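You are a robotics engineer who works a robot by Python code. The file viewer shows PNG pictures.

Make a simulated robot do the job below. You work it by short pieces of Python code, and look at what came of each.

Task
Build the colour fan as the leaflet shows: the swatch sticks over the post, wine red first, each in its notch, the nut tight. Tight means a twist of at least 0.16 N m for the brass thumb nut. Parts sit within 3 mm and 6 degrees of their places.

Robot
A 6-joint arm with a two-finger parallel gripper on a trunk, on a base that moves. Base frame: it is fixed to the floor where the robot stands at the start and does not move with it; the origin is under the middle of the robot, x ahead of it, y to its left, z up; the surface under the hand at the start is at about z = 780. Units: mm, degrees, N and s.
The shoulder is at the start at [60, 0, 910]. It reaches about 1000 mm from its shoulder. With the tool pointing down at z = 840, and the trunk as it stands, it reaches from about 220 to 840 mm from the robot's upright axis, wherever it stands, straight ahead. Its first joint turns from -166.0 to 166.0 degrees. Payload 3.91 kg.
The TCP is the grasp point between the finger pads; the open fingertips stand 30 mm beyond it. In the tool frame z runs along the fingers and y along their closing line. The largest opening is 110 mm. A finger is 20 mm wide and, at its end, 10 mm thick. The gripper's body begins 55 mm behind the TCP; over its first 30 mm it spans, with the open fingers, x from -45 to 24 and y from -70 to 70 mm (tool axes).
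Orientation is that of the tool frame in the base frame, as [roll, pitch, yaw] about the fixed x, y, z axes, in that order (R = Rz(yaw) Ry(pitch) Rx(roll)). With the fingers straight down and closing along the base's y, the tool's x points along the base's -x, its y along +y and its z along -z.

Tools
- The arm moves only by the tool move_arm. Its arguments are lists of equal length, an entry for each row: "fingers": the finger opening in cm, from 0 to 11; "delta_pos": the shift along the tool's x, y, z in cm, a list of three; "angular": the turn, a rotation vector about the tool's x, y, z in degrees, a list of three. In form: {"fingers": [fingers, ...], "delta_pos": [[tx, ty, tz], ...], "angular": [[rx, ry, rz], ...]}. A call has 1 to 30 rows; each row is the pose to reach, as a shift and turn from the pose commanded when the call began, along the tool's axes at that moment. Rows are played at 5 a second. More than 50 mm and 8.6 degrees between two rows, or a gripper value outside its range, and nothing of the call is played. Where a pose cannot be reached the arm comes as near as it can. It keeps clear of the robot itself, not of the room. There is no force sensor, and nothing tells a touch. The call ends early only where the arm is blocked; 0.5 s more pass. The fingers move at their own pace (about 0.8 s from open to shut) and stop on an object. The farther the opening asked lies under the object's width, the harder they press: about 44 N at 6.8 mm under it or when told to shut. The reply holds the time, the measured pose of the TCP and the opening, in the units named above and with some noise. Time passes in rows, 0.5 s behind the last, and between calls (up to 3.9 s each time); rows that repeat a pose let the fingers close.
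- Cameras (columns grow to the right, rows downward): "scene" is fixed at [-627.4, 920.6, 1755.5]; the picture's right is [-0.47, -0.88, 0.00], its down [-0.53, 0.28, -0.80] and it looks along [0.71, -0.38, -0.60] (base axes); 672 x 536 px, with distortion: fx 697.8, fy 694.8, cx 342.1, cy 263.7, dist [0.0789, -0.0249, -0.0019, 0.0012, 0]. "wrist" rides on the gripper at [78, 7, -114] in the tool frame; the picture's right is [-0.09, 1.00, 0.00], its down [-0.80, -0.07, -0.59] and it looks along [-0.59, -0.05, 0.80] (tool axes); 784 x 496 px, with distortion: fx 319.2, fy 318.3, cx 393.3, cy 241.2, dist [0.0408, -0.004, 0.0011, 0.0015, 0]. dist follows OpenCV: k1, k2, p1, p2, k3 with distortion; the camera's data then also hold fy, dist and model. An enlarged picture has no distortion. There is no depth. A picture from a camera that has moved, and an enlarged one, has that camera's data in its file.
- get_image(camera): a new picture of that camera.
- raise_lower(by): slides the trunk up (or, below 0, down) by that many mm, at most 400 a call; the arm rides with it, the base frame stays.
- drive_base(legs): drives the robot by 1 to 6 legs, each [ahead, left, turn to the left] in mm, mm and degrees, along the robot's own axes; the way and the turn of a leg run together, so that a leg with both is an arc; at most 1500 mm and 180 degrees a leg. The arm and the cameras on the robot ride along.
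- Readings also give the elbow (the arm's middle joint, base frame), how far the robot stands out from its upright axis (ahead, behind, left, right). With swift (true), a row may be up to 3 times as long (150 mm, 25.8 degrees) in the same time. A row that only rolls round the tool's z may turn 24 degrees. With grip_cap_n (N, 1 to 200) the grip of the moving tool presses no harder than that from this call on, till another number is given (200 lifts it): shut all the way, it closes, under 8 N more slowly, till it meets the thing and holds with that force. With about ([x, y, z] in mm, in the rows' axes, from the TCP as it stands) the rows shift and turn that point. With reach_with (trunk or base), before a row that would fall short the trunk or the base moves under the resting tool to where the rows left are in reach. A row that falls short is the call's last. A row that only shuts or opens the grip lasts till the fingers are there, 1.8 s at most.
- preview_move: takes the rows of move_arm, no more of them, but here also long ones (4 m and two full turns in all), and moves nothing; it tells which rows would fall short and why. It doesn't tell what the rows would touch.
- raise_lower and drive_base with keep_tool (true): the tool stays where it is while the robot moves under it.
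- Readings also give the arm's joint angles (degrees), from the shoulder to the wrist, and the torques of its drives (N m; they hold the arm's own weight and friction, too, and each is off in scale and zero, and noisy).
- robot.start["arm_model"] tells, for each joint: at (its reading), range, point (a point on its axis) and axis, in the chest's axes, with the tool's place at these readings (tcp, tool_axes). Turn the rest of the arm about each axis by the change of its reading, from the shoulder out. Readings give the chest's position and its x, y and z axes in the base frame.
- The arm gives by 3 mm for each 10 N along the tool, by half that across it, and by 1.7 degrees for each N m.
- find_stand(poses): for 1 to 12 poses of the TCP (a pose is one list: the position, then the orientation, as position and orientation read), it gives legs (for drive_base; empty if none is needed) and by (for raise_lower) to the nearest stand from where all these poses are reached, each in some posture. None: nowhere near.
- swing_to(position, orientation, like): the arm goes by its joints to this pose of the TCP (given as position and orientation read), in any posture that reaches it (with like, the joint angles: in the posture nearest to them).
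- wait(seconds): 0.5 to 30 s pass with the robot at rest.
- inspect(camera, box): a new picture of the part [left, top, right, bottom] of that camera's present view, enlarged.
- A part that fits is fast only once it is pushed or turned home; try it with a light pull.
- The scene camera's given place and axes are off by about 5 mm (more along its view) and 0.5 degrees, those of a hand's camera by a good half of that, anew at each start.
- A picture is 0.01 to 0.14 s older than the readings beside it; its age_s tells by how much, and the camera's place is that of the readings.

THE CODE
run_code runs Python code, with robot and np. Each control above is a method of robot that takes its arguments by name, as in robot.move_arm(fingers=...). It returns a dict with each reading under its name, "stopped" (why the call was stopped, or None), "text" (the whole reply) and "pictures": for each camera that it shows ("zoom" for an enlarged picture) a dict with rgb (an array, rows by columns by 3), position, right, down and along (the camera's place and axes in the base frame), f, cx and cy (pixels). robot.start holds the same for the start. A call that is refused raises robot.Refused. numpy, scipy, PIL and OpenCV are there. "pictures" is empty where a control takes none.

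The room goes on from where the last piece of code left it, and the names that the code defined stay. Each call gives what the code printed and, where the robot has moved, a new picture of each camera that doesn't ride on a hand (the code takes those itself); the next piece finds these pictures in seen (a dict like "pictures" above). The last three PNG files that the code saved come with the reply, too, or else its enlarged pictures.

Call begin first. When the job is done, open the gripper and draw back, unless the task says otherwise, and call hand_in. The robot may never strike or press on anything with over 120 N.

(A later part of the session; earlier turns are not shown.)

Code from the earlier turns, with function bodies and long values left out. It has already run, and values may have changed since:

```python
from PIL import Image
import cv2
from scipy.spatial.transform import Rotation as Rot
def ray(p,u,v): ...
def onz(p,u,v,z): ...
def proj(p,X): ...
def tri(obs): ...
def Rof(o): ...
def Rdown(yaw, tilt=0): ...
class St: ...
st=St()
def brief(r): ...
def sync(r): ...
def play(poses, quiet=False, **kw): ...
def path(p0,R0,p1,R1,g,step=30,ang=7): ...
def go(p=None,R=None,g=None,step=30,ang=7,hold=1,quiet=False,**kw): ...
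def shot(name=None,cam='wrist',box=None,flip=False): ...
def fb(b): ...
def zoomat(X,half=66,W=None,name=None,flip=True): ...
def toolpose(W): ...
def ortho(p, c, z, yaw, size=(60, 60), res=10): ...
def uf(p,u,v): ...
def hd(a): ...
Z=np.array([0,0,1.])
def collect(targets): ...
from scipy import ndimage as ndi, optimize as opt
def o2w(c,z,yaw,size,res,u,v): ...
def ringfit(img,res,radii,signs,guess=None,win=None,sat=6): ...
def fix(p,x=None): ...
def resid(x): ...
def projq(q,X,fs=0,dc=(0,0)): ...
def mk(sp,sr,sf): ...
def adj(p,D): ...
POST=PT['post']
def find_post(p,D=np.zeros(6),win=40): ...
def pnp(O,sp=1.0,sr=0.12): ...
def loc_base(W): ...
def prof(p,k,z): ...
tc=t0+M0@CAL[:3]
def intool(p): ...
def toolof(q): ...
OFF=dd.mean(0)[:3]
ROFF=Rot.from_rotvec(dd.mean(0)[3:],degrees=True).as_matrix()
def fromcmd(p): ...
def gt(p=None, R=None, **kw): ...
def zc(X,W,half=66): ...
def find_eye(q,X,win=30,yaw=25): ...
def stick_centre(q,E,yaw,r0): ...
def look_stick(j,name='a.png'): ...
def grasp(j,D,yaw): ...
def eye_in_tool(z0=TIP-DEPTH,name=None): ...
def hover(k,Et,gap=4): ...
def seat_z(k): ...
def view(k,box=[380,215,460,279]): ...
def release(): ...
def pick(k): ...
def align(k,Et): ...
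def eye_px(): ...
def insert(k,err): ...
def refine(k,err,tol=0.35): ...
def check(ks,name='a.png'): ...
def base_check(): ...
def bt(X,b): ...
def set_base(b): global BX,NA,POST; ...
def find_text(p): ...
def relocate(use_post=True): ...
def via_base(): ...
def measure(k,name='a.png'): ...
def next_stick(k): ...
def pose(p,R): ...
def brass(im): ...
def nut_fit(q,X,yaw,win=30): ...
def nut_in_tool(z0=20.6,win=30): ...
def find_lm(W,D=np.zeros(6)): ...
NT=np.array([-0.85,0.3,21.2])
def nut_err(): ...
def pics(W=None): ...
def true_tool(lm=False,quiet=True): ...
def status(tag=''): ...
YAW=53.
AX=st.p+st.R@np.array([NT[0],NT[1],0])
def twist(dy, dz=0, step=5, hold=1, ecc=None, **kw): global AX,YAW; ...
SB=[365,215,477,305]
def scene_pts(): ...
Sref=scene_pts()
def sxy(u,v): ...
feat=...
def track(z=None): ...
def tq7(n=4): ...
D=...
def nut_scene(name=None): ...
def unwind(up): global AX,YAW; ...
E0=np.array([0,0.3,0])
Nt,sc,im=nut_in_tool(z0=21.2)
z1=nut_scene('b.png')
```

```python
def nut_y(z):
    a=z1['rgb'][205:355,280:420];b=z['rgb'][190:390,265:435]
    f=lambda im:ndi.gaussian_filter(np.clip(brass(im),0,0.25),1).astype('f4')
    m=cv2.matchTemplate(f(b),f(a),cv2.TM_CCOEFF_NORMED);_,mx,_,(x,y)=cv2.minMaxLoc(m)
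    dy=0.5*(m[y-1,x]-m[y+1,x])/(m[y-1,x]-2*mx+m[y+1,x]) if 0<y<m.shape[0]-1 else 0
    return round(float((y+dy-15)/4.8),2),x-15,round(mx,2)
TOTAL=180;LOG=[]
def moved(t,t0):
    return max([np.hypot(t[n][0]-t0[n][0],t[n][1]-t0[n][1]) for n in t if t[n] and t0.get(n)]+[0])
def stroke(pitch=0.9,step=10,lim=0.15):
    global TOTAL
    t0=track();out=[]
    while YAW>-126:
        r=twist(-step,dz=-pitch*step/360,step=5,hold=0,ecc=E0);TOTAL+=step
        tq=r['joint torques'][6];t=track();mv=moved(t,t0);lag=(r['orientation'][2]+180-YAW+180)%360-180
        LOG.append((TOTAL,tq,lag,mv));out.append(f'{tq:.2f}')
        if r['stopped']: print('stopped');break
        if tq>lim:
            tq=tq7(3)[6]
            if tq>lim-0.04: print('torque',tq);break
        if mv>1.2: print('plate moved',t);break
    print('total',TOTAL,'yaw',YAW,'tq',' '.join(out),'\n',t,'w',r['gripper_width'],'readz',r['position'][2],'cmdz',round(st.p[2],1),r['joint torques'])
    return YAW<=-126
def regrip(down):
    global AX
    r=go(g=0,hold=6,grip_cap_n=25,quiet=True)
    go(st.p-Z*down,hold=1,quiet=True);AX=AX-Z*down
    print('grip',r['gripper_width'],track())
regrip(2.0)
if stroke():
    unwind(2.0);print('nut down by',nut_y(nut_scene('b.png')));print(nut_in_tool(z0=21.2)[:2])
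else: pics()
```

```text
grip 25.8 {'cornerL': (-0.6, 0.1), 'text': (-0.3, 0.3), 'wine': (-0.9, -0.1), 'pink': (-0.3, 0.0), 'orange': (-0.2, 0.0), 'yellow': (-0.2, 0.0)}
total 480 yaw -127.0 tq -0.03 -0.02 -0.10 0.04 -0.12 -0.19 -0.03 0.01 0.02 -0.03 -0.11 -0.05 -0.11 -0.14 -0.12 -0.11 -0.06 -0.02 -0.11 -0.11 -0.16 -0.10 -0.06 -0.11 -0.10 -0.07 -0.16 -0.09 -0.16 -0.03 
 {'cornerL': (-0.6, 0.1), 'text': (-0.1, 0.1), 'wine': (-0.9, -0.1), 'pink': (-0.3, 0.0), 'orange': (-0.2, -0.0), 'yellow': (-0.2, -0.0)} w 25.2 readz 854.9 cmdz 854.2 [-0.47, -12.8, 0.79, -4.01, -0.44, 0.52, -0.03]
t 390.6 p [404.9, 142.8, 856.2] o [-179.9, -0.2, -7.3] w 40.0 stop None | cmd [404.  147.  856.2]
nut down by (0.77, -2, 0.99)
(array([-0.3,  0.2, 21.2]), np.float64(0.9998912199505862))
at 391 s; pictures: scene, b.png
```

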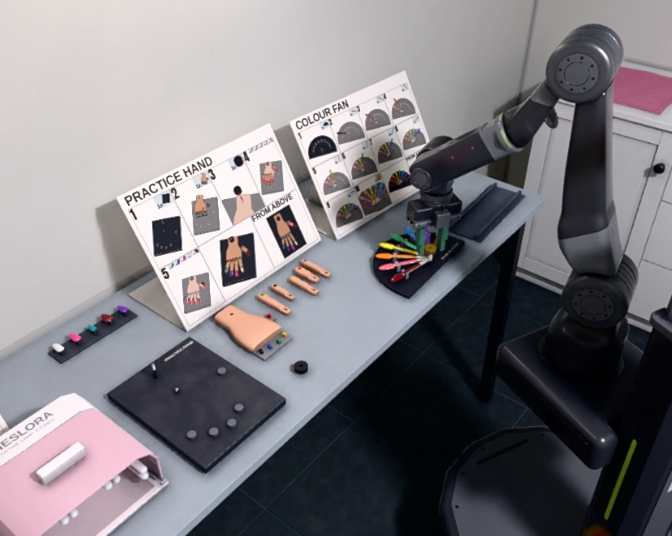

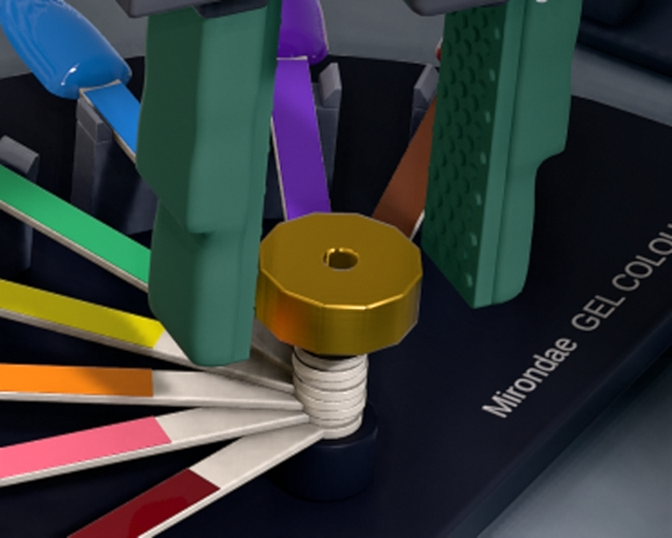

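```python
for s_ in range(2):
    regrip(2.0)
    if stroke(lim=0.06):
        unwind(2.0);print('nut down by',nut_y(nut_scene('b.png')));print(nut_in_tool(z0=21.2)[:2])
    else:
        pics();break
```

```text
grip 26.8 {'cornerL': (-0.6, 0.1), 'text': (-0.3, 0.3), 'wine': (-0.9, -0.1), 'pink': (-0.3, 0.0), 'orange': (-0.2, -0.0), 'yellow': (-0.1, 0.0)}
total 780 yaw -127.0 tq -0.11 -0.01 -0.05 -0.19 0.07 -0.16 -0.13 -0.06 -0.09 0.03 -0.05 0.01 -0.15 -0.08 -0.18 -0.09 -0.05 -0.07 -0.06 -0.06 -0.10 -0.05 -0.02 -0.04 -0.06 -0.12 0.04 -0.06 -0.02 -0.15 
 {'cornerL': (-0.6, 0.1), 'text': (-0.1, 0.1), 'wine': (-0.9, -0.1), 'pink': (-0.3, 0.0), 'orange': (-0.2, -0.0), 'yellow': (-0.1, 0.0)} w 26.7 readz 854.6 cmdz 853.4 [-1.1, -11.81, 0.3, -4.01, -0.32, 0.5, -0.15]
t 424.5 p [403.9, 144.5, 856.2] o [-179.9, -0.4, -7.2] w 39.7 stop None | cmd [404.  147.  855.4]
nut down by (1.42, -3, 0.98)
(array([ 1. ,  0.6, 21.2]), np.float64(0.9997498054810536))
grip 26.8 {'cornerL': (-0.4, 0.1), 'text': (-0.1, 0.1), 'wine': (-0.8, -0.1), 'pink': (-0.2, 0.0), 'orange': (-0.1, -0.0), 'yellow': (-0.0, 0.0)}
total 1080 yaw -127.0 tq -0.06 0.00 0.01 -0.08 -0.04 -0.09 -0.06 -0.15 -0.12 0.04 -0.11 -0.07 -0.15 0.01 -0.19 -0.01 -0.06 -0.13 -0.04 -0.15 -0.05 -0.05 -0.03 0.07 0.10 -0.04 -0.03 -0.08 -0.15 -0.10 
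 {'cornerL': (-0.4, 0.0), 'text': (-0.0, 0.1), 'wine': (-0.7, -0.1), 'pink': (-0.2, -0.0), 'orange': (-0.1, -0.0), 'yellow': (-0.0, 0.0)} w 26.9 readz 855.5 cmdz 852.7 [-0.34, -11.81, -0.72, -3.14, -0.26, 0.57, -0.1]
t 460.1 p [403.6, 143.4, 858.0] o [-180.0, -0.4, -7.2] w 40.0 stop None | cmd [404.  147.  854.7]
nut down by (2.04, -3, 0.96)
(array([ 1.2,  0.1, 21.2]), np.float64(0.999672260026996))
at 460 s; pictures: scene, b.png
```

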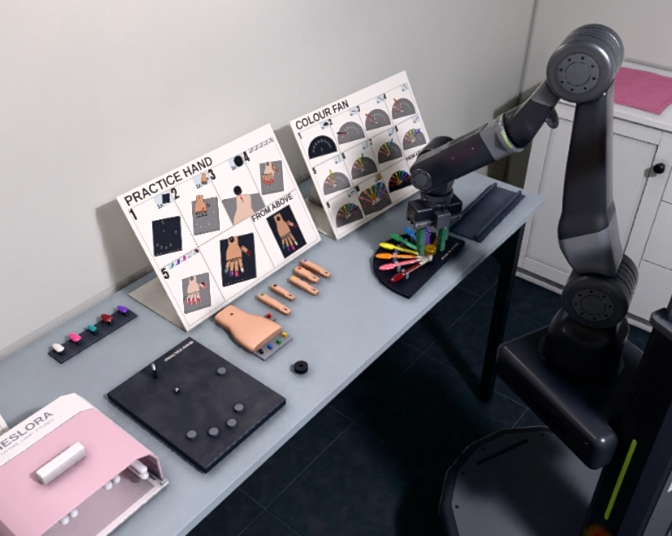

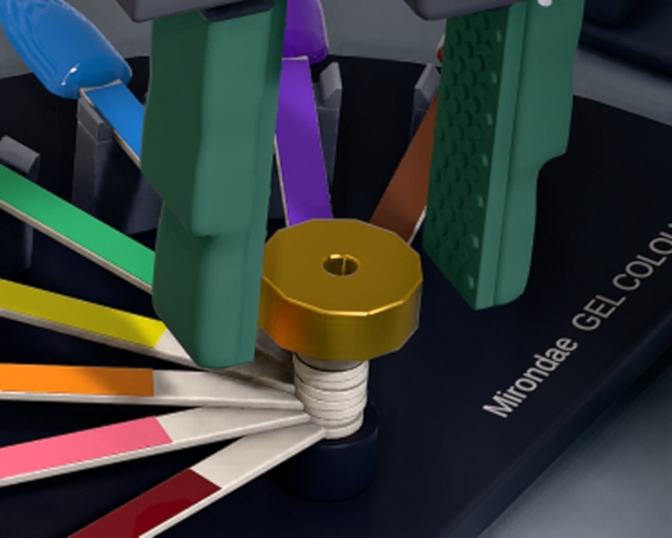

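```python
def nut_meas():
    z0=21.2
    Nt,sc,im=nut_in_tool(z0=z0,win=45)
    W=intool(shot());q=intool(zoomat(np.array([0,0,z0]),80,W));F=np.diag([-1.,1,-1]);m=dict(q)
    for k in('position','right','down','along'): m[k]=F@q[k]
    o=ortho(m,F@Nt,-z0,0,(32,3),20);b=brass(o).mean(0)
    d=ndi.gaussian_filter1d(b,1.5,order=1);a=d[25:80].argmax()+25;c=d[560:615].argmin()+560
    wd=(c-a)/20
    return Nt,wd,im
Nt,wd,im=nut_meas();print(Nt,wd)
print('true z from size',(21.2-tc[2])*26.9/wd+tc[2])
p,R,D,n=true_tool();print(p,D,n,POST,st.p)
Image.fromarray(im).save('a.png')
print(robot.wait(seconds=0.5)['text'])
```

```text
[ 1.2  0.1 21.2] 26.85
true z from size 21.448820259307
[402.2 144.9 856.5] [-0.1 -1.1  2.5 -0.1  0.  -0.1] 6 [402.  144.9 829.1] [404.  147.  854.7]
clock: 460.6
position: [403.6, 143.3, 857.9]
orientation: [-180.0, -0.4, -7.2]
gripper_width: 40.0
joint angles: [-33.5, 22.3, 0.0, 106.6, -0.2, 50.8, -139.1]
joint torques: [-0.53, -12.73, 0.32, -6.11, -0.78, 0.1, -0.04]
elbow: [160.0, 60.3, 1326.0]
trunk travel left (down, up): [-325.0, 215.0]
robot x, y, heading: [2.5, -3.8, 0.3]
stands out: [504.0, 280.0, 280.0, 280.0]
chest position: [1.5, -3.3, 909.8]
chest axes: [[1.0, 0.0, -0.0005], [0.0, 1.0, -0.0006], [0.0005, 0.0006, 1.0]]
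at 461 s; pictures: scene, a.png
```

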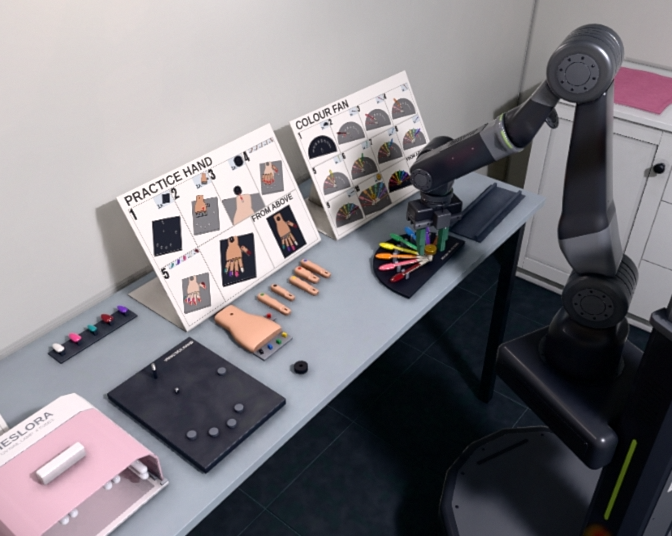

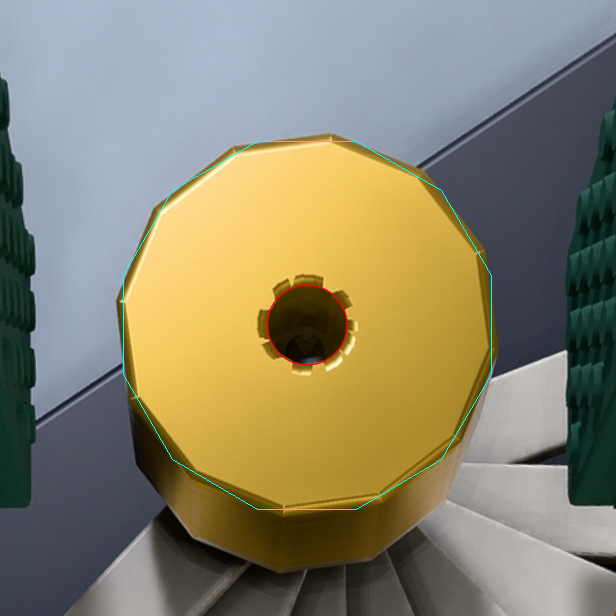

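```python
def nut_phase():
    z0=21.2
    W=intool(shot());q=intool(zoomat(np.array([0,0,z0]),80,W));F=np.diag([-1.,1,-1]);m=dict(q)
    for k in('position','right','down','along'): m[k]=F@q[k]
    Y,sc,im=nut_fit(m,np.array([0,0,-z0]),0,40)
    o=ortho(m,Y,-z0,0,(36,36),14);b=ndi.gaussian_filter(np.clip(brass(o),0.02,0.14),1)
    th=np.radians(np.arange(-60,60,1.));rr=np.arange(12.3,14.8,0.02)
    P=ndi.map_coordinates(b,[252-np.outer(np.cos(th),rr)*14,252-np.outer(np.sin(th),rr)*14],order=1)
    re=rr[np.argmin(ndi.gaussian_filter1d(P,3,axis=1,order=1),1)]
    re=re-np.polyval(np.polyfit(th,re,2),th)
    c=(re*np.exp(-12j*th)).sum()
    ph=(-np.degrees(np.angle(c))/12-15+15)%30-15   # heading of a flat's normal against the tool, ccw
    return round(float(ph),1),np.round((F@Y)[:2],1).tolist()
print(nut_phase())
st.p=p-OFF+np.array([-0.3,0.6,0])*0;AX=st.p+st.R@E0
ph,_=nut_phase();YAW+=ph;AX=AX-Z*2
go(AX-(ROFF.T@Rdown(YAW))@E0,ROFF.T@Rdown(YAW),hold=2)
print(nut_phase());print(true_tool())
Image.fromarray(nut_in_tool(21.2,45)[2]).save('a.png')
```

```text
(7.6, [1.2, 0.1])
t 461.5 p [402.9, 144.5, 854.3] o [179.9, -0.2, 0.1] w 40.0 stop None | cmd [403.9 145.8 855.2]
(0.3, [0.7, 0.2])
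(array([401.5, 145.1, 854.6]), array([[ 1.,  0.,  0.],
       [ 0., -1., -0.],
       [ 0.,  0., -1.]]), array([-0.7,  0.1,  0.2, -0.1, -0. , -0.2]), 8)
at 462 s; pictures: scene, a.png
```

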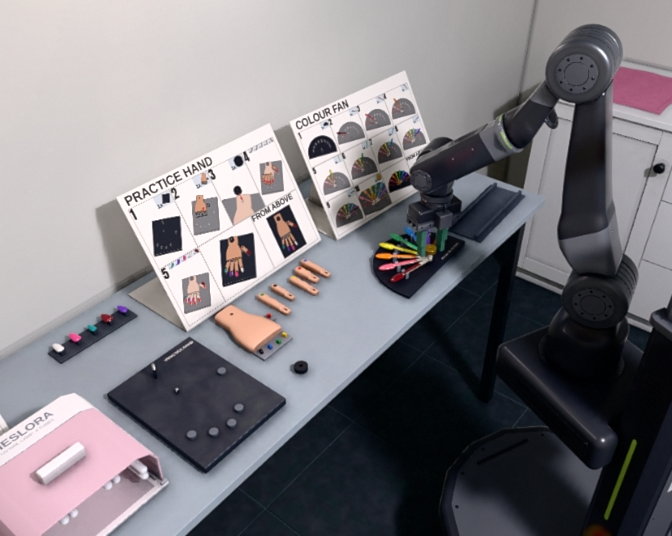

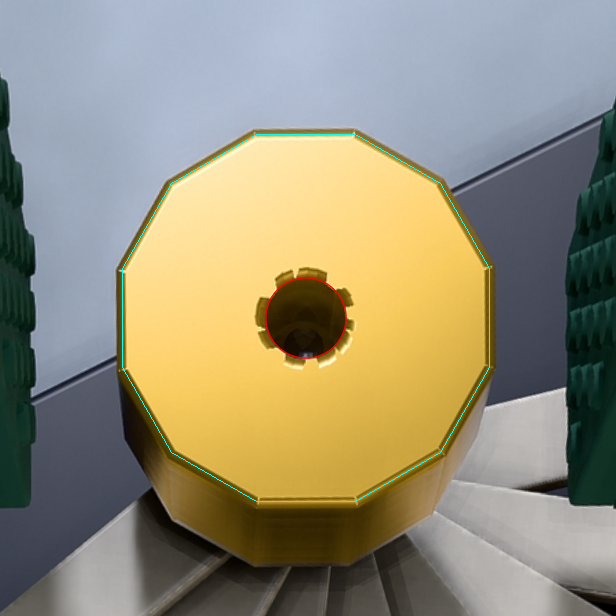

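```python
def stroke(step=10,lim=0.06,n=30):
    global TOTAL
    t0=track();out=[];ok=True
    for i in range(n):
        if YAW-step<-133: break
        r=twist(-step,dz=-0.3 if i%12==6 else 0,step=5,hold=0,ecc=E0);TOTAL+=step
        tq=r['joint torques'][6];t=track();mv=moved(t,t0);ph,xy=nut_phase()
        LOG.append((TOTAL,tq,ph,mv));out.append(f'{tq:.2f}/{ph}')
        if r['stopped']: print('stopped');ok=False;break
        if tq>lim:
            tq=tq7(3)[6]
            if tq>lim-0.04: print('torque',tq);ok=False;break
        if mv>1.2: print('plate moved',t);ok=False;break
        if abs(ph)>4: print('slip');ok=False;break
    print('total',TOTAL,'yaw',YAW,'tq',' '.join(out),'\n',t,'w',r['gripper_width'],'readz',r['position'][2],'cmdz',round(st.p[2],1),r['joint torques'],xy)
    return ok
def unwind(up,by=300):
    global YAW,AX
    go(st.p+Z*up,hold=1,quiet=True);AX=AX+Z*up;a=nut_phase()
    go(g=4.0,hold=4,quiet=True);b=nut_phase()
    for dy in (by/2,by/2):
        n=int(np.ceil(dy/20))
        play([(st.p,ROFF.T@Rdown(YAW+dy*i/n),st.g) for i in range(1,n+1)],quiet=True);YAW+=dy
    go(AX-st.R@E0,hold=2);print('phase held',a,'open',b,'unwound',nut_phase())
regrip(1.5);print(nut_phase())
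if stroke():
    unwind(1.5);print('nut down by',nut_y(nut_scene('b.png')));print(true_tool()[0])
else: pics()
```

```text
grip 26.0 {'cornerL': (-0.4, 0.0), 'text': (-0.0, 0.1), 'wine': (-0.7, -0.1), 'pink': (-0.1, -0.0), 'orange': (-0.0, -0.0), 'yellow': (0.0, -0.0)}
(0.3, [0.3, 0.3])
slip
total 1090 yaw 170.5 tq -0.04/5.5 
 {'cornerL': (-0.4, 0.0), 'text': (-0.0, 0.1), 'wine': (-0.7, -0.1), 'pink': (-0.1, -0.0), 'orange': (-0.0, -0.0), 'yellow': (0.1, -0.0)} w 25.3 readz 854.2 cmdz 853.7 [0.12, -11.07, -0.07, -4.91, -0.83, 0.09, -0.04] [0.1, 0.3]
at 465 s; pictures: scene, a.png, b.png
```

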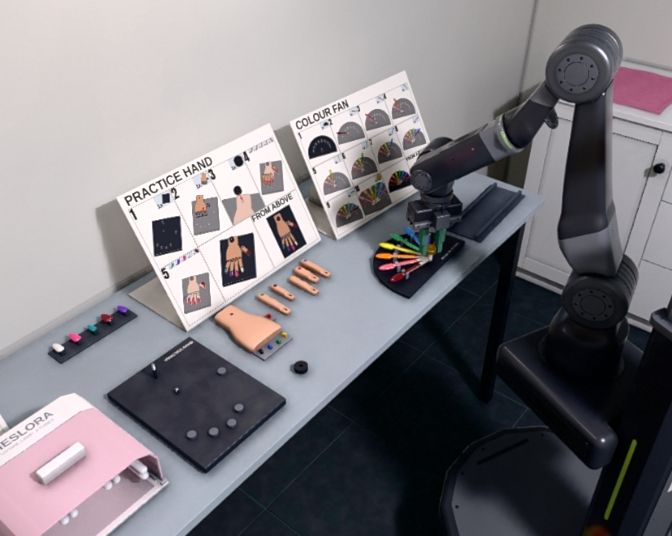

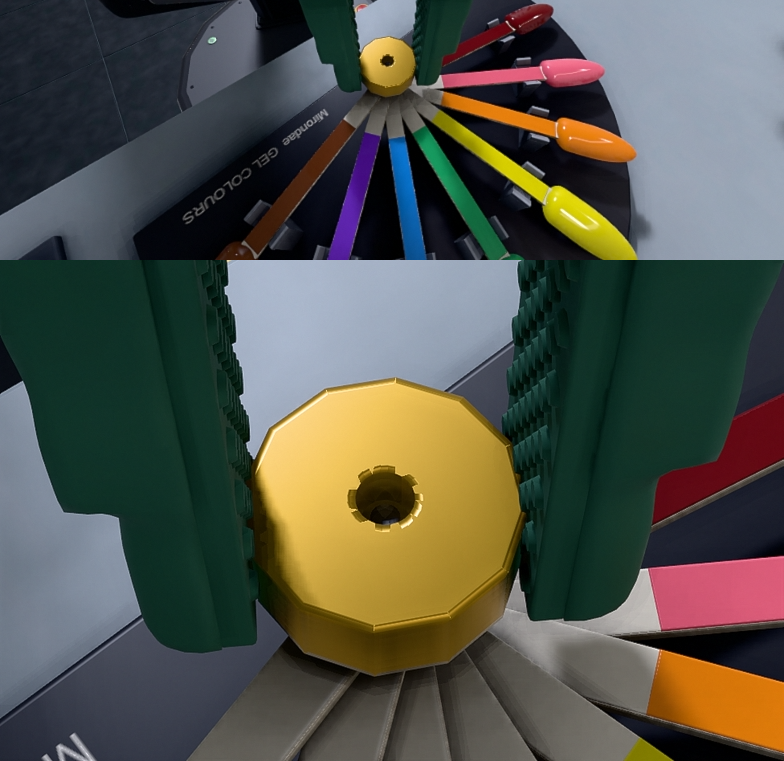

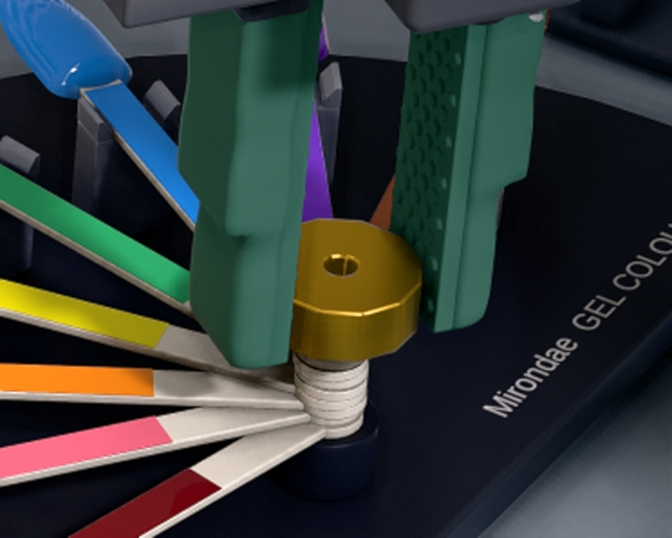

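```python
print(tq7(4),nut_phase(),robot.wait(seconds=0.5)['gripper_width'])
go(st.p+Z*1.5,hold=1,quiet=True);AX=AX+Z*1.5
go(g=4.0,hold=4,quiet=True);print(nut_phase())
NUTYAW=YAW+nut_phase()[0]
def lift_out():
    go(st.p+Z*45,step=10,hold=0,quiet=True)
def turn_to(y1):
    global YAW
    while abs(y1-YAW)>0.01:
        dy=np.clip(y1-YAW,-140,140);n=int(np.ceil(abs(dy)/20))
        play([(st.p,ROFF.T@Rdown(YAW+dy*i/n),st.g) for i in range(1,n+1)],quiet=True);YAW+=dy
lift_out();turn_to(-45);go(g=11,hold=3,quiet=True)
P=np.r_[(POST-hd(-45)*45)[:2],866];Rv=Rdown(-45,60)
print(robot.preview_move(fingers=[11,11],delta_pos=[(st.R.T@(P+Z*35-st.p)/10).tolist(),(st.R.T@(P-st.p)/10).tolist()],angular=[Rot.from_matrix(st.R.T@Rv).as_rotvec(degrees=True).tolist()]*2)['text'])
```

```text
[  0.6 -11.6   0.5  -5.   -0.8   0.2  -0. ] (5.6, [0.1, 0.3]) 25.3
(5.7, [0.4, -0.1])
every row is in reach
at 476 s; pictures: scene, 1183_zoom.png, 1188_zoom.png, 1190_zoom.png
```

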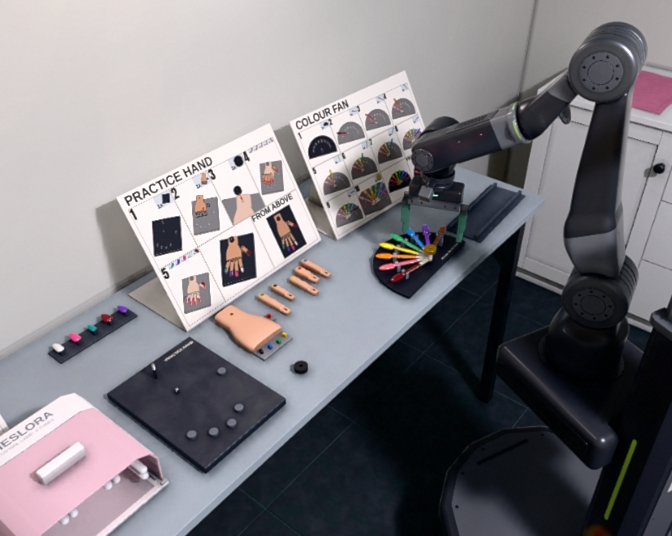

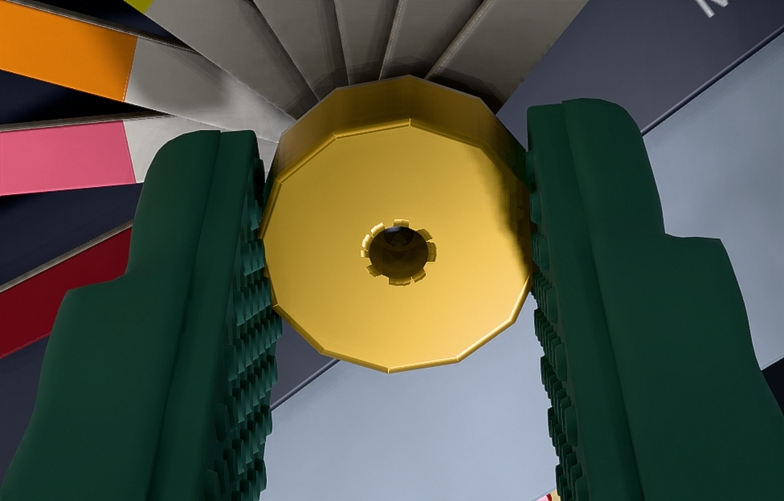

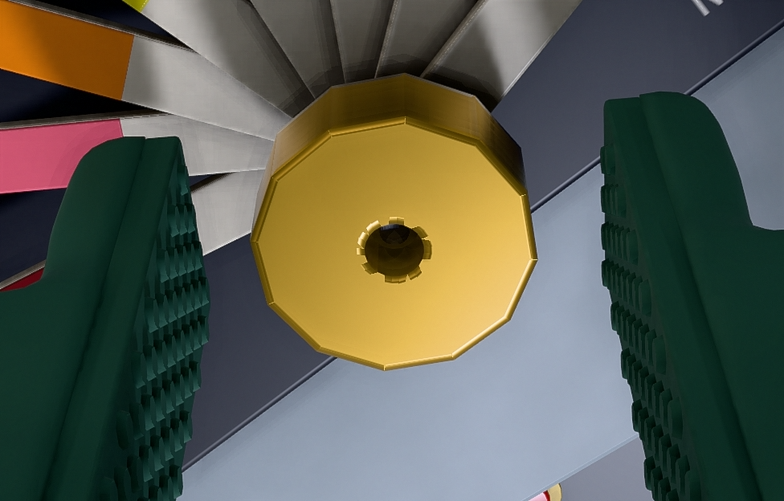

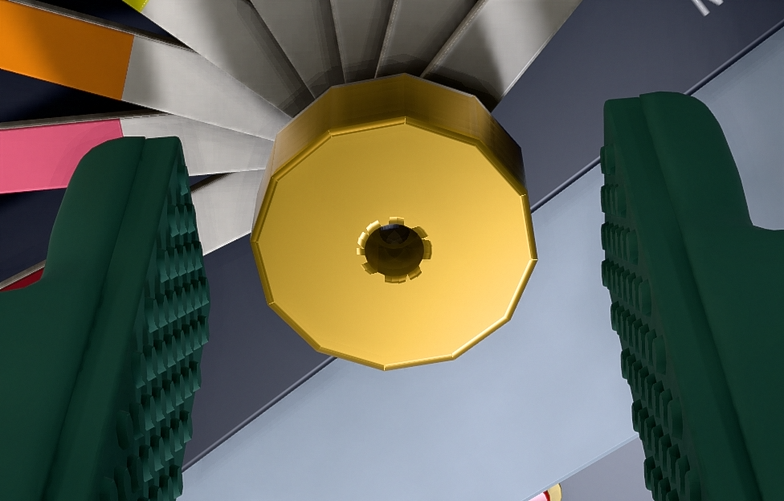

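```python
gt(P+Z*40,Rv,step=15,ang=6,hold=1,quiet=True)
gt(P+Z*5,Rv,step=10,hold=3)
W=fromcmd(shot());q=zc(POST-Z*8,W,50)
Image.fromarray(np.vstack([W['rgb'][:260][::-1,::-1],((q['rgb'][::-1,::-1]/255.)**0.7*255).astype('u1')])).save('a.png')
```

```text
t 480.0 p [371.3, 178.1, 871.4] o [179.0, 60.1, 134.1] w 109.5 stop None | cmd [371.9 177.7 871.7]
at 480 s; pictures: scene, a.png
```

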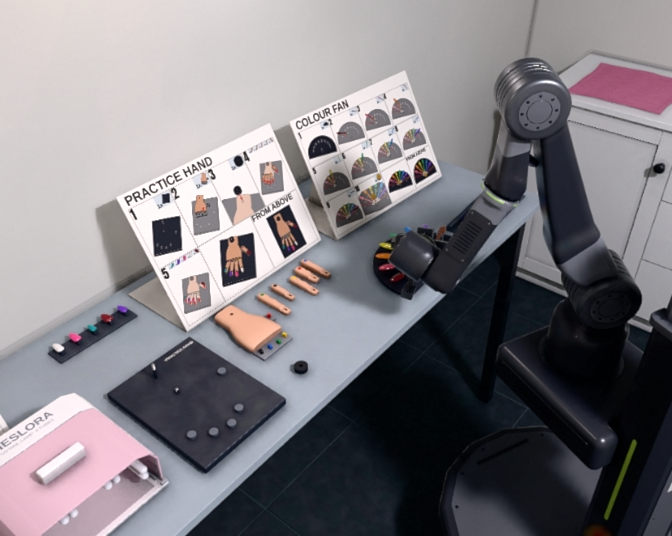

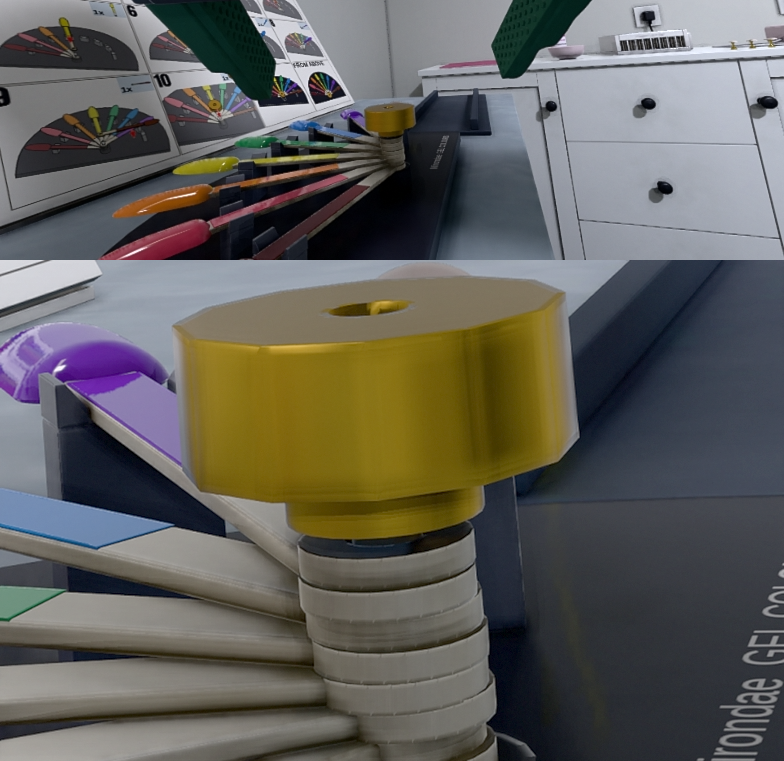

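```python
gt(P+Z*40,Rv,step=10,hold=0,quiet=True)
YAW=-45.
go(AX+Z*45,ROFF.T@Rdown(YAW),step=15,ang=6,hold=0,quiet=True)
go(g=4.0,hold=5,quiet=True)
turn_to(169)
go(AX+Z*15-st.R@E0,step=10,hold=2,quiet=True)
def centre(ztrue):
    global AX
    p,R,D,n=true_tool();print('true',p,D,n)
    tgt=np.r_[POSTN[:2],ztrue]
    AX=st.p+(tgt-(p+R@E0))
    go(AX-st.R@E0,step=5,hold=2,quiet=True)
    p,R,D,n=true_tool();print('true',p,D,n,'nut',nut_phase(),'w',st.last['gripper_width'])
POSTN=POST.copy()
centre(854.5)
Image.fromarray(nut_in_tool(21.2,45)[2]).save('a.png');print(track())
```

```text
true [402.1 145.  869.5] [-0.1  0.3  0.   0.   0.   0.1] 6
true [402.4 145.4 855.4] [0.2 0.2 0.9 0.  0.  0.1] 6 nut (7.3, [0.3, 0.8]) w 40.6
{'cornerL': (-0.4, 0.0), 'text': None, 'wine': (-0.7, -0.1), 'pink': (-0.1, -0.0), 'orange': (-0.0, -0.0), 'yellow': (0.1, -0.0)}
at 494 s; pictures: scene, a.png
```

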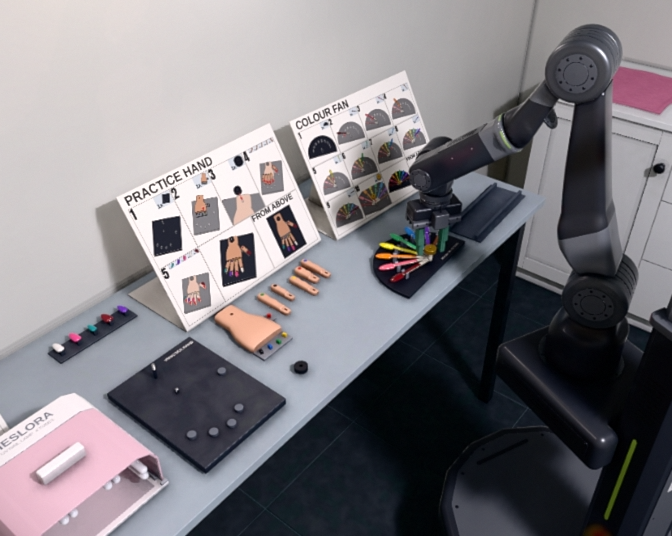

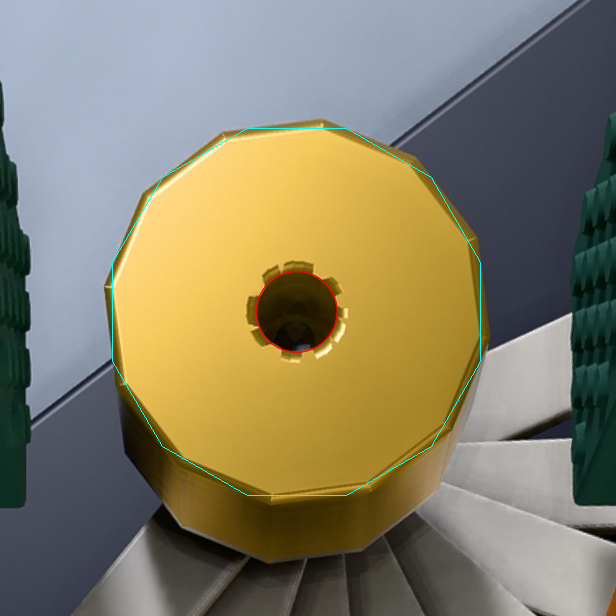

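```python
def stroke(step=10,lim=0.06,n=27):
    global TOTAL
    t0=track();out=[];ok=True;ph0=nut_phase()[0]
    for i in range(n):
        if YAW-step<-133: break
        r=twist(-step,dz=-0.3 if i%13==6 else 0,step=5,hold=0,ecc=E0);TOTAL+=step
        tq=r['joint torques'][6];t=track();mv=moved(t,t0);ph,xy=nut_phase()
        LOG.append((TOTAL,tq,ph,mv));out.append(f'{tq:.2f}/{ph}')
        if r['stopped']: print('stopped');ok=False;break
        if tq>lim:
            tq=tq7(3)[6]
            if tq>lim-0.04: print('torque',tq);ok=False;break
        if mv>1.2: print('plate moved',t);ok=False;break
        if abs(ph-ph0)>4: print('slip');ok=False;break
    print('total',TOTAL,'yaw',YAW,'tq',' '.join(out),'\n',t,'w',r['gripper_width'],'readz',r['position'][2],'cmdz',round(st.p[2],1),r['joint torques'],xy)
    return ok
AX=AX-Z*0.7+st.R@np.array([0,0.3,0]);go(AX-st.R@E0,hold=1,quiet=True)
regrip(1.5);print(nut_phase())
if stroke():
    unwind(1.5,270);print('nut down by',nut_y(nut_scene('b.png')));print(true_tool()[0])
else: pics()
```

```text
grip 25.0 {'cornerL': (-0.4, 0.0), 'text': (-0.0, 0.1), 'wine': (-0.7, -0.1), 'pink': (-0.1, -0.0), 'orange': (-0.0, -0.0), 'yellow': (0.1, -0.0)}
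(7.3, [-0.6, 0.3])
slip
total 1190 yaw 69.0 tq -0.08/7.1 -0.11/7.1 0.04/7.0 -0.12/7.9 0.02/6.2 0.01/6.2 -0.02/7.7 -0.08/10.1 -0.06/7.4 -0.02/11.7 
 {'cornerL': (-0.4, 0.0), 'text': (-0.0, 0.1), 'wine': (-0.7, -0.1), 'pink': (-0.2, -0.0), 'orange': (-0.1, -0.0), 'yellow': (0.0, -0.0)} w 25.0 readz 854.0 cmdz 852.7 [0.42, -11.65, -0.01, -5.32, -1.39, -0.35, -0.02] [-0.7, 0.3]
at 505 s; pictures: scene, a.png, b.png
```

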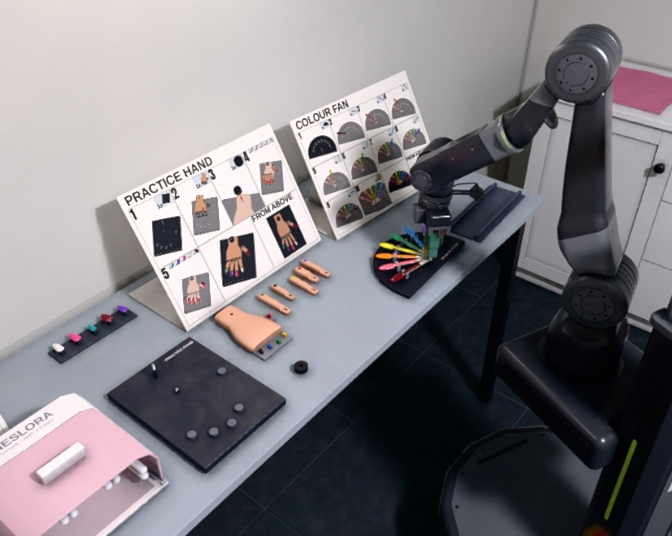

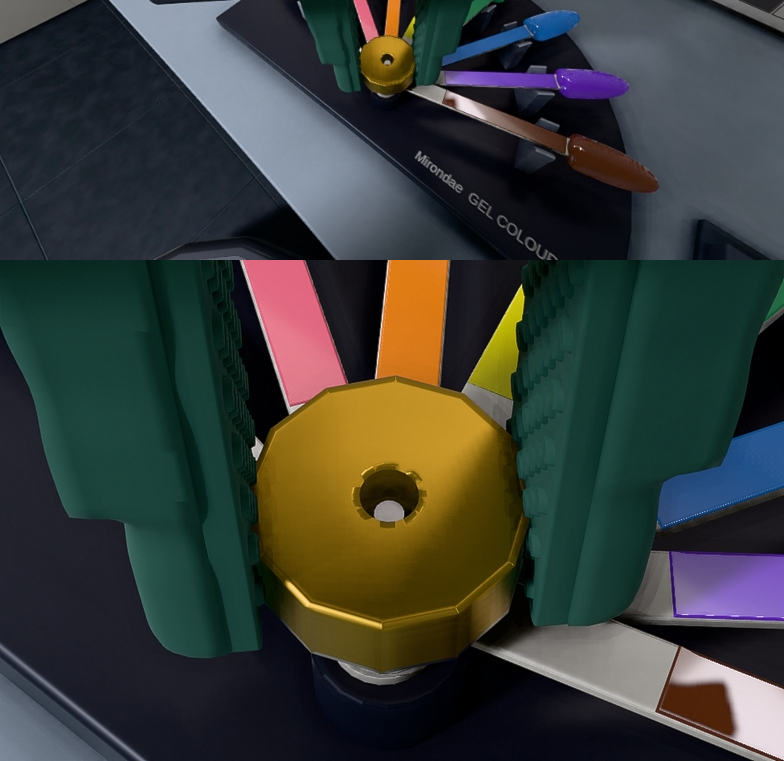

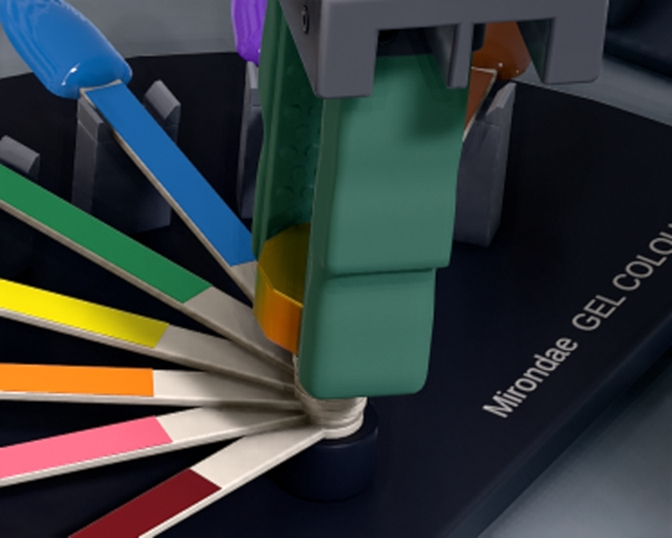

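```python
def stroke(step=10,lim=0.06,end=-101):
    global TOTAL
    t0=track();out=[];ok=True;w0=st.last['gripper_width'];i=0
    while YAW-step>=end-0.01:
        r=twist(-step,dz=-0.3 if i%13==8 else 0,step=5,hold=0,ecc=E0);TOTAL+=step;i+=1
        tq=r['joint torques'][6];t=track();mv=moved(t,t0);w=r['gripper_width']
        LOG.append((TOTAL,tq,w,mv));out.append(f'{tq:.2f}/{w}')
        if r['stopped']: print('stopped');ok=False;break
        if tq>lim:
            tq=tq7(3)[6]
            if tq>lim-0.04: print('torque',tq);ok=False;break
        if mv>1.2: print('plate moved',t);ok=False;break
        if w>w0+0.5: print('slip');ok=False;break
    print('total',TOTAL,'yaw',YAW,'tq',' '.join(out),'\n',t,'w',r['gripper_width'],'readz',r['position'][2],'cmdz',round(st.p[2],1),r['joint torques'])
    return ok
if stroke():
    unwind(1.5,270);print('nut down by',nut_y(nut_scene('b.png')));print(true_tool()[0])
    regrip(1.5)
    if stroke():
        unwind(1.5,270);print('nut down by',nut_y(nut_scene('b.png')));print(true_tool()[0])
    else: pics()
else: pics()
```

```text
total 1360 yaw -101.0 tq -0.05/25.0 -0.07/25.0 -0.04/25.0 -0.12/25.0 -0.04/25.0 -0.10/25.0 -0.03/25.0 -0.11/25.0 -0.11/25.0 -0.01/25.0 0.07/25.0 -0.08/25.0 -0.10/25.0 -0.05/25.0 0.05/25.0 -0.05/25.0 0.01/25.0 
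 {'cornerL': (-0.4, 0.0), 'text': (-0.0, 0.1), 'wine': (-0.7, -0.1), 'pink': (-0.2, -0.1), 'orange': (-0.0, -0.0), 'yellow': (0.1, -0.1)} w 25.0 readz 853.5 cmdz 852.4 [-0.37, -12.68, 0.3, -3.78, -0.14, 0.18, 0.01]
t 524.8 p [403.8, 144.1, 854.4] o [-180.0, -0.3, -11.2] w 40.0 stop None | cmd [403.9 146.  853.9]
phase held (7.1, [-0.7, 0.3]) open (7.2, [0.0, 1.2]) unwound (7.7, [-0.1, 0.0])
nut down by (2.64, -3, 0.96)
[402.1 144.9 853.7]
grip 24.8 {'cornerL': (-0.3, 0.0), 'text': (0.0, 0.1), 'wine': (-0.7, -0.0), 'pink': (-0.1, -0.0), 'orange': (0.0, -0.0), 'yellow': (0.1, -0.0)}
torque 0.25
total 1450 yaw 79.0 tq -0.11/24.8 -0.08/24.8 -0.08/24.8 -0.02/24.8 -0.05/24.8 -0.06/24.8 0.08/24.8 0.03/24.8 0.23/24.8 
 {'cornerL': (-0.3, 0.0), 'text': (0.0, 0.1), 'wine': (-0.6, -0.0), 'pink': (-0.1, -0.0), 'orange': (0.0, -0.0), 'yellow': (0.2, -0.1)} w 24.8 readz 853.7 cmdz 852.1 [0.01, -10.08, 0.02, -3.79, -0.41, 0.37, 0.23]
at 537 s; pictures: scene, a.png, b.png
```

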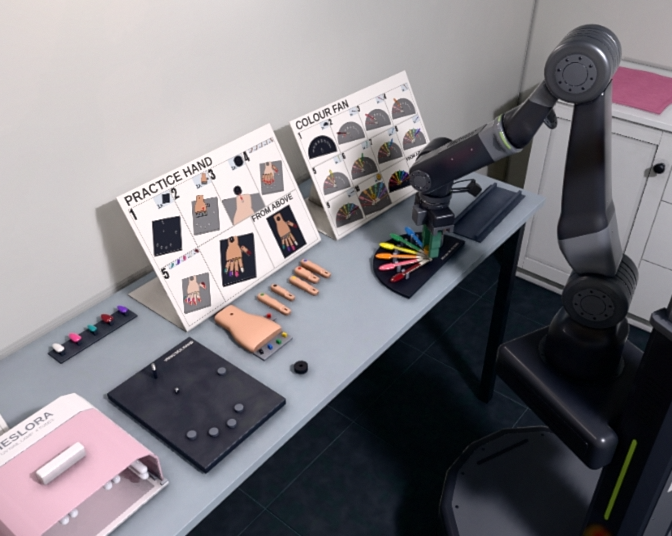

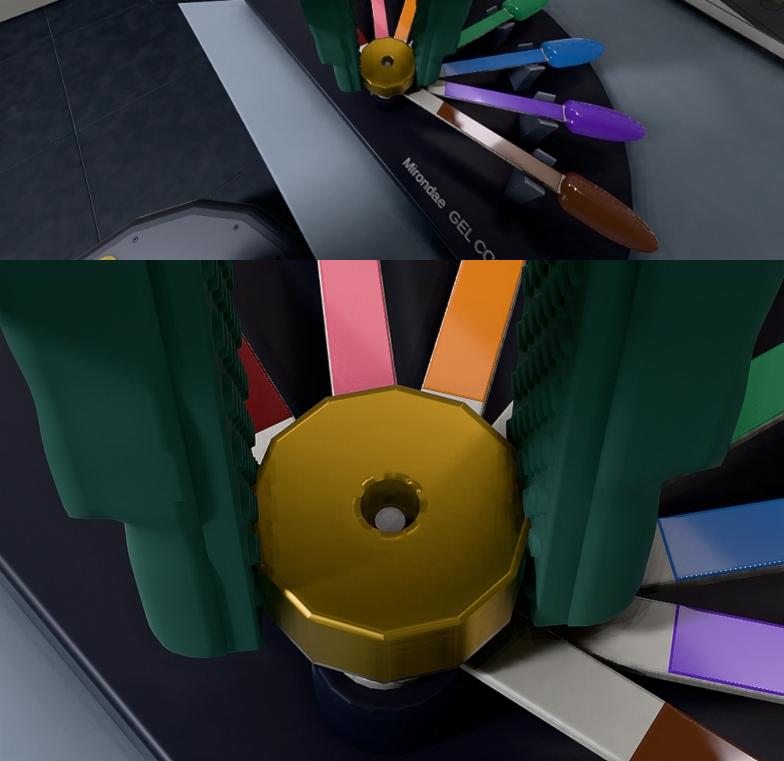

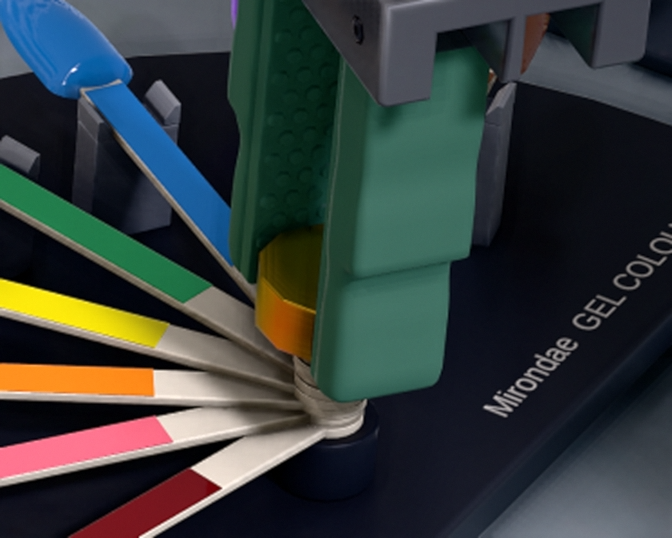

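```python
b=np.array([l[1] for l in LOG if l[0]<1400]);print('baseline',b.mean().round(3),b.std().round(3),len(b))
v=[robot.wait(seconds=0.5) for i in range(10)]
t=np.array([x['joint torques'][6] for x in v]);print(t.tolist(),t.mean().round(3),'twist',(t.mean()-b.mean()).round(3))
print(v[-1]['orientation'],YAW,track(),nut_phase(),true_tool()[2:])
```

```text
baseline -0.065 0.061 121
[0.17, 0.2, 0.25, 0.13, 0.26, 0.13, 0.2, 0.18, 0.25, 0.15] 0.192 twist 0.257
[-179.7, 0.0, -100.7] 79.0 {'cornerL': (-0.3, 0.0), 'text': (0.0, 0.1), 'wine': (-0.7, -0.1), 'pink': (-0.2, -0.1), 'orange': (0.0, -0.0), 'yellow': (0.2, 0.0)} (7.2, [0.3, 0.4]) (array([ 0.4,  0.5,  2.1, -0. , -0.1,  0.4]), 5)
at 542 s; pictures: scene, 1371_zoom.png, 1373_zoom.png, 1374_zoom.png
```

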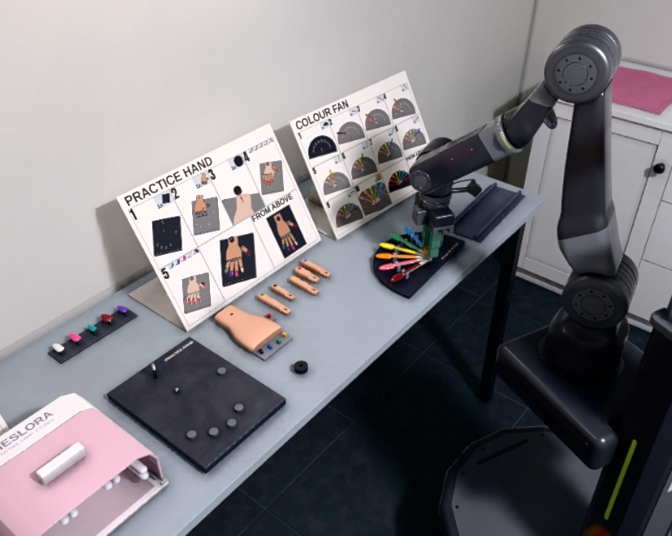

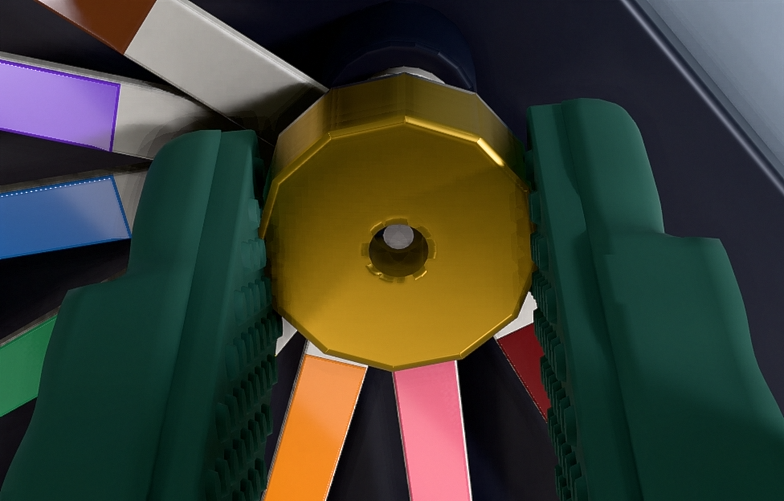

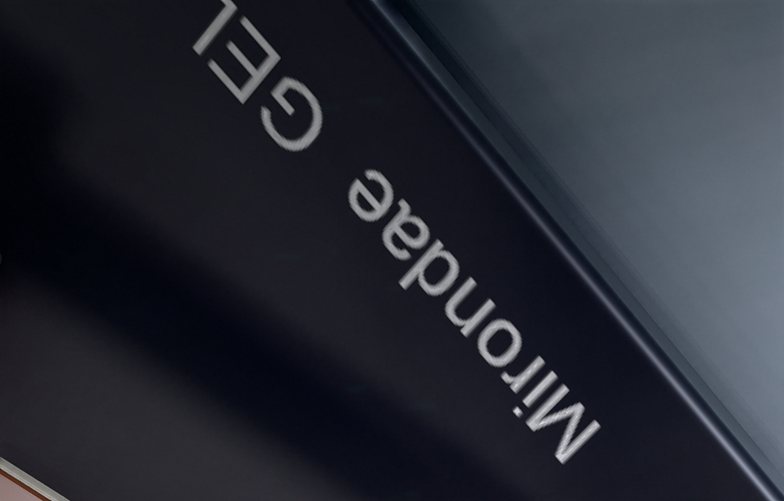

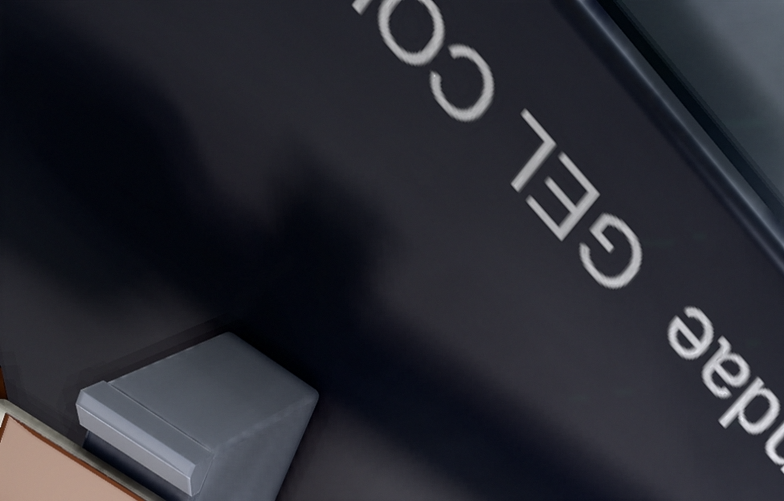

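```python
lag=np.array([l[2] for l in LOG[:90]]);print('free lag',lag.mean().round(2),lag.std().round(2))
o0=np.mean([x['orientation'][2] for x in v]);j0=v[-1]['joint angles'][6];D0=true_tool()[2]
ph_hold=nut_phase()
go(g=4.0,hold=6,quiet=True)
v2=[robot.wait(seconds=0.5) for i in range(8)]
print('free torque',np.mean([x['joint torques'][6] for x in v2]).round(3),'yaw',o0,np.mean([x['orientation'][2] for x in v2]),'j7',j0,v2[-1]['joint angles'][6],'cam yaw',D0[5].round(2),true_tool()[2][5].round(2))
print(ph_hold,nut_phase(),track())
AX=AX+Z*1.5
lift_out();turn_to(-45);go(g=11,hold=3,quiet=True)
print(nut_y(nut_scene('b.png')))
gt(P+Z*40,Rv,step=15,ang=6,hold=1,quiet=True)
gt(P+Z*5,Rv,step=10,hold=3)
W=fromcmd(shot());q=zc(POST-Z*11,W,50)
Image.fromarray(np.vstack([W['rgb'][:260][::-1,::-1],((q['rgb'][::-1,::-1]/255.)**0.7*255).astype('u1')])).save('a.png')
```

```text
free lag -0.09 0.15
free torque -0.131 yaw -100.58000000000001 -101.3 j7 -45.6 -45.3 cam yaw 0.39 0.02
(7.2, [0.3, 0.4]) (8.2, [-1.6, 1.0]) {'cornerL': (-0.3, 0.0), 'text': (0.0, 0.1), 'wine': (-0.7, -0.1), 'pink': (-0.2, -0.1), 'orange': (0.0, -0.1), 'yellow': (0.2, 0.0)}
(2.77, -2, 0.96)
t 556.9 p [371.3, 174.6, 871.8] o [179.6, 60.0, 134.6] w 110.0 stop None | cmd [371.9 177.7 871.7]
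at 557 s; pictures: scene, b.png, a.png
```

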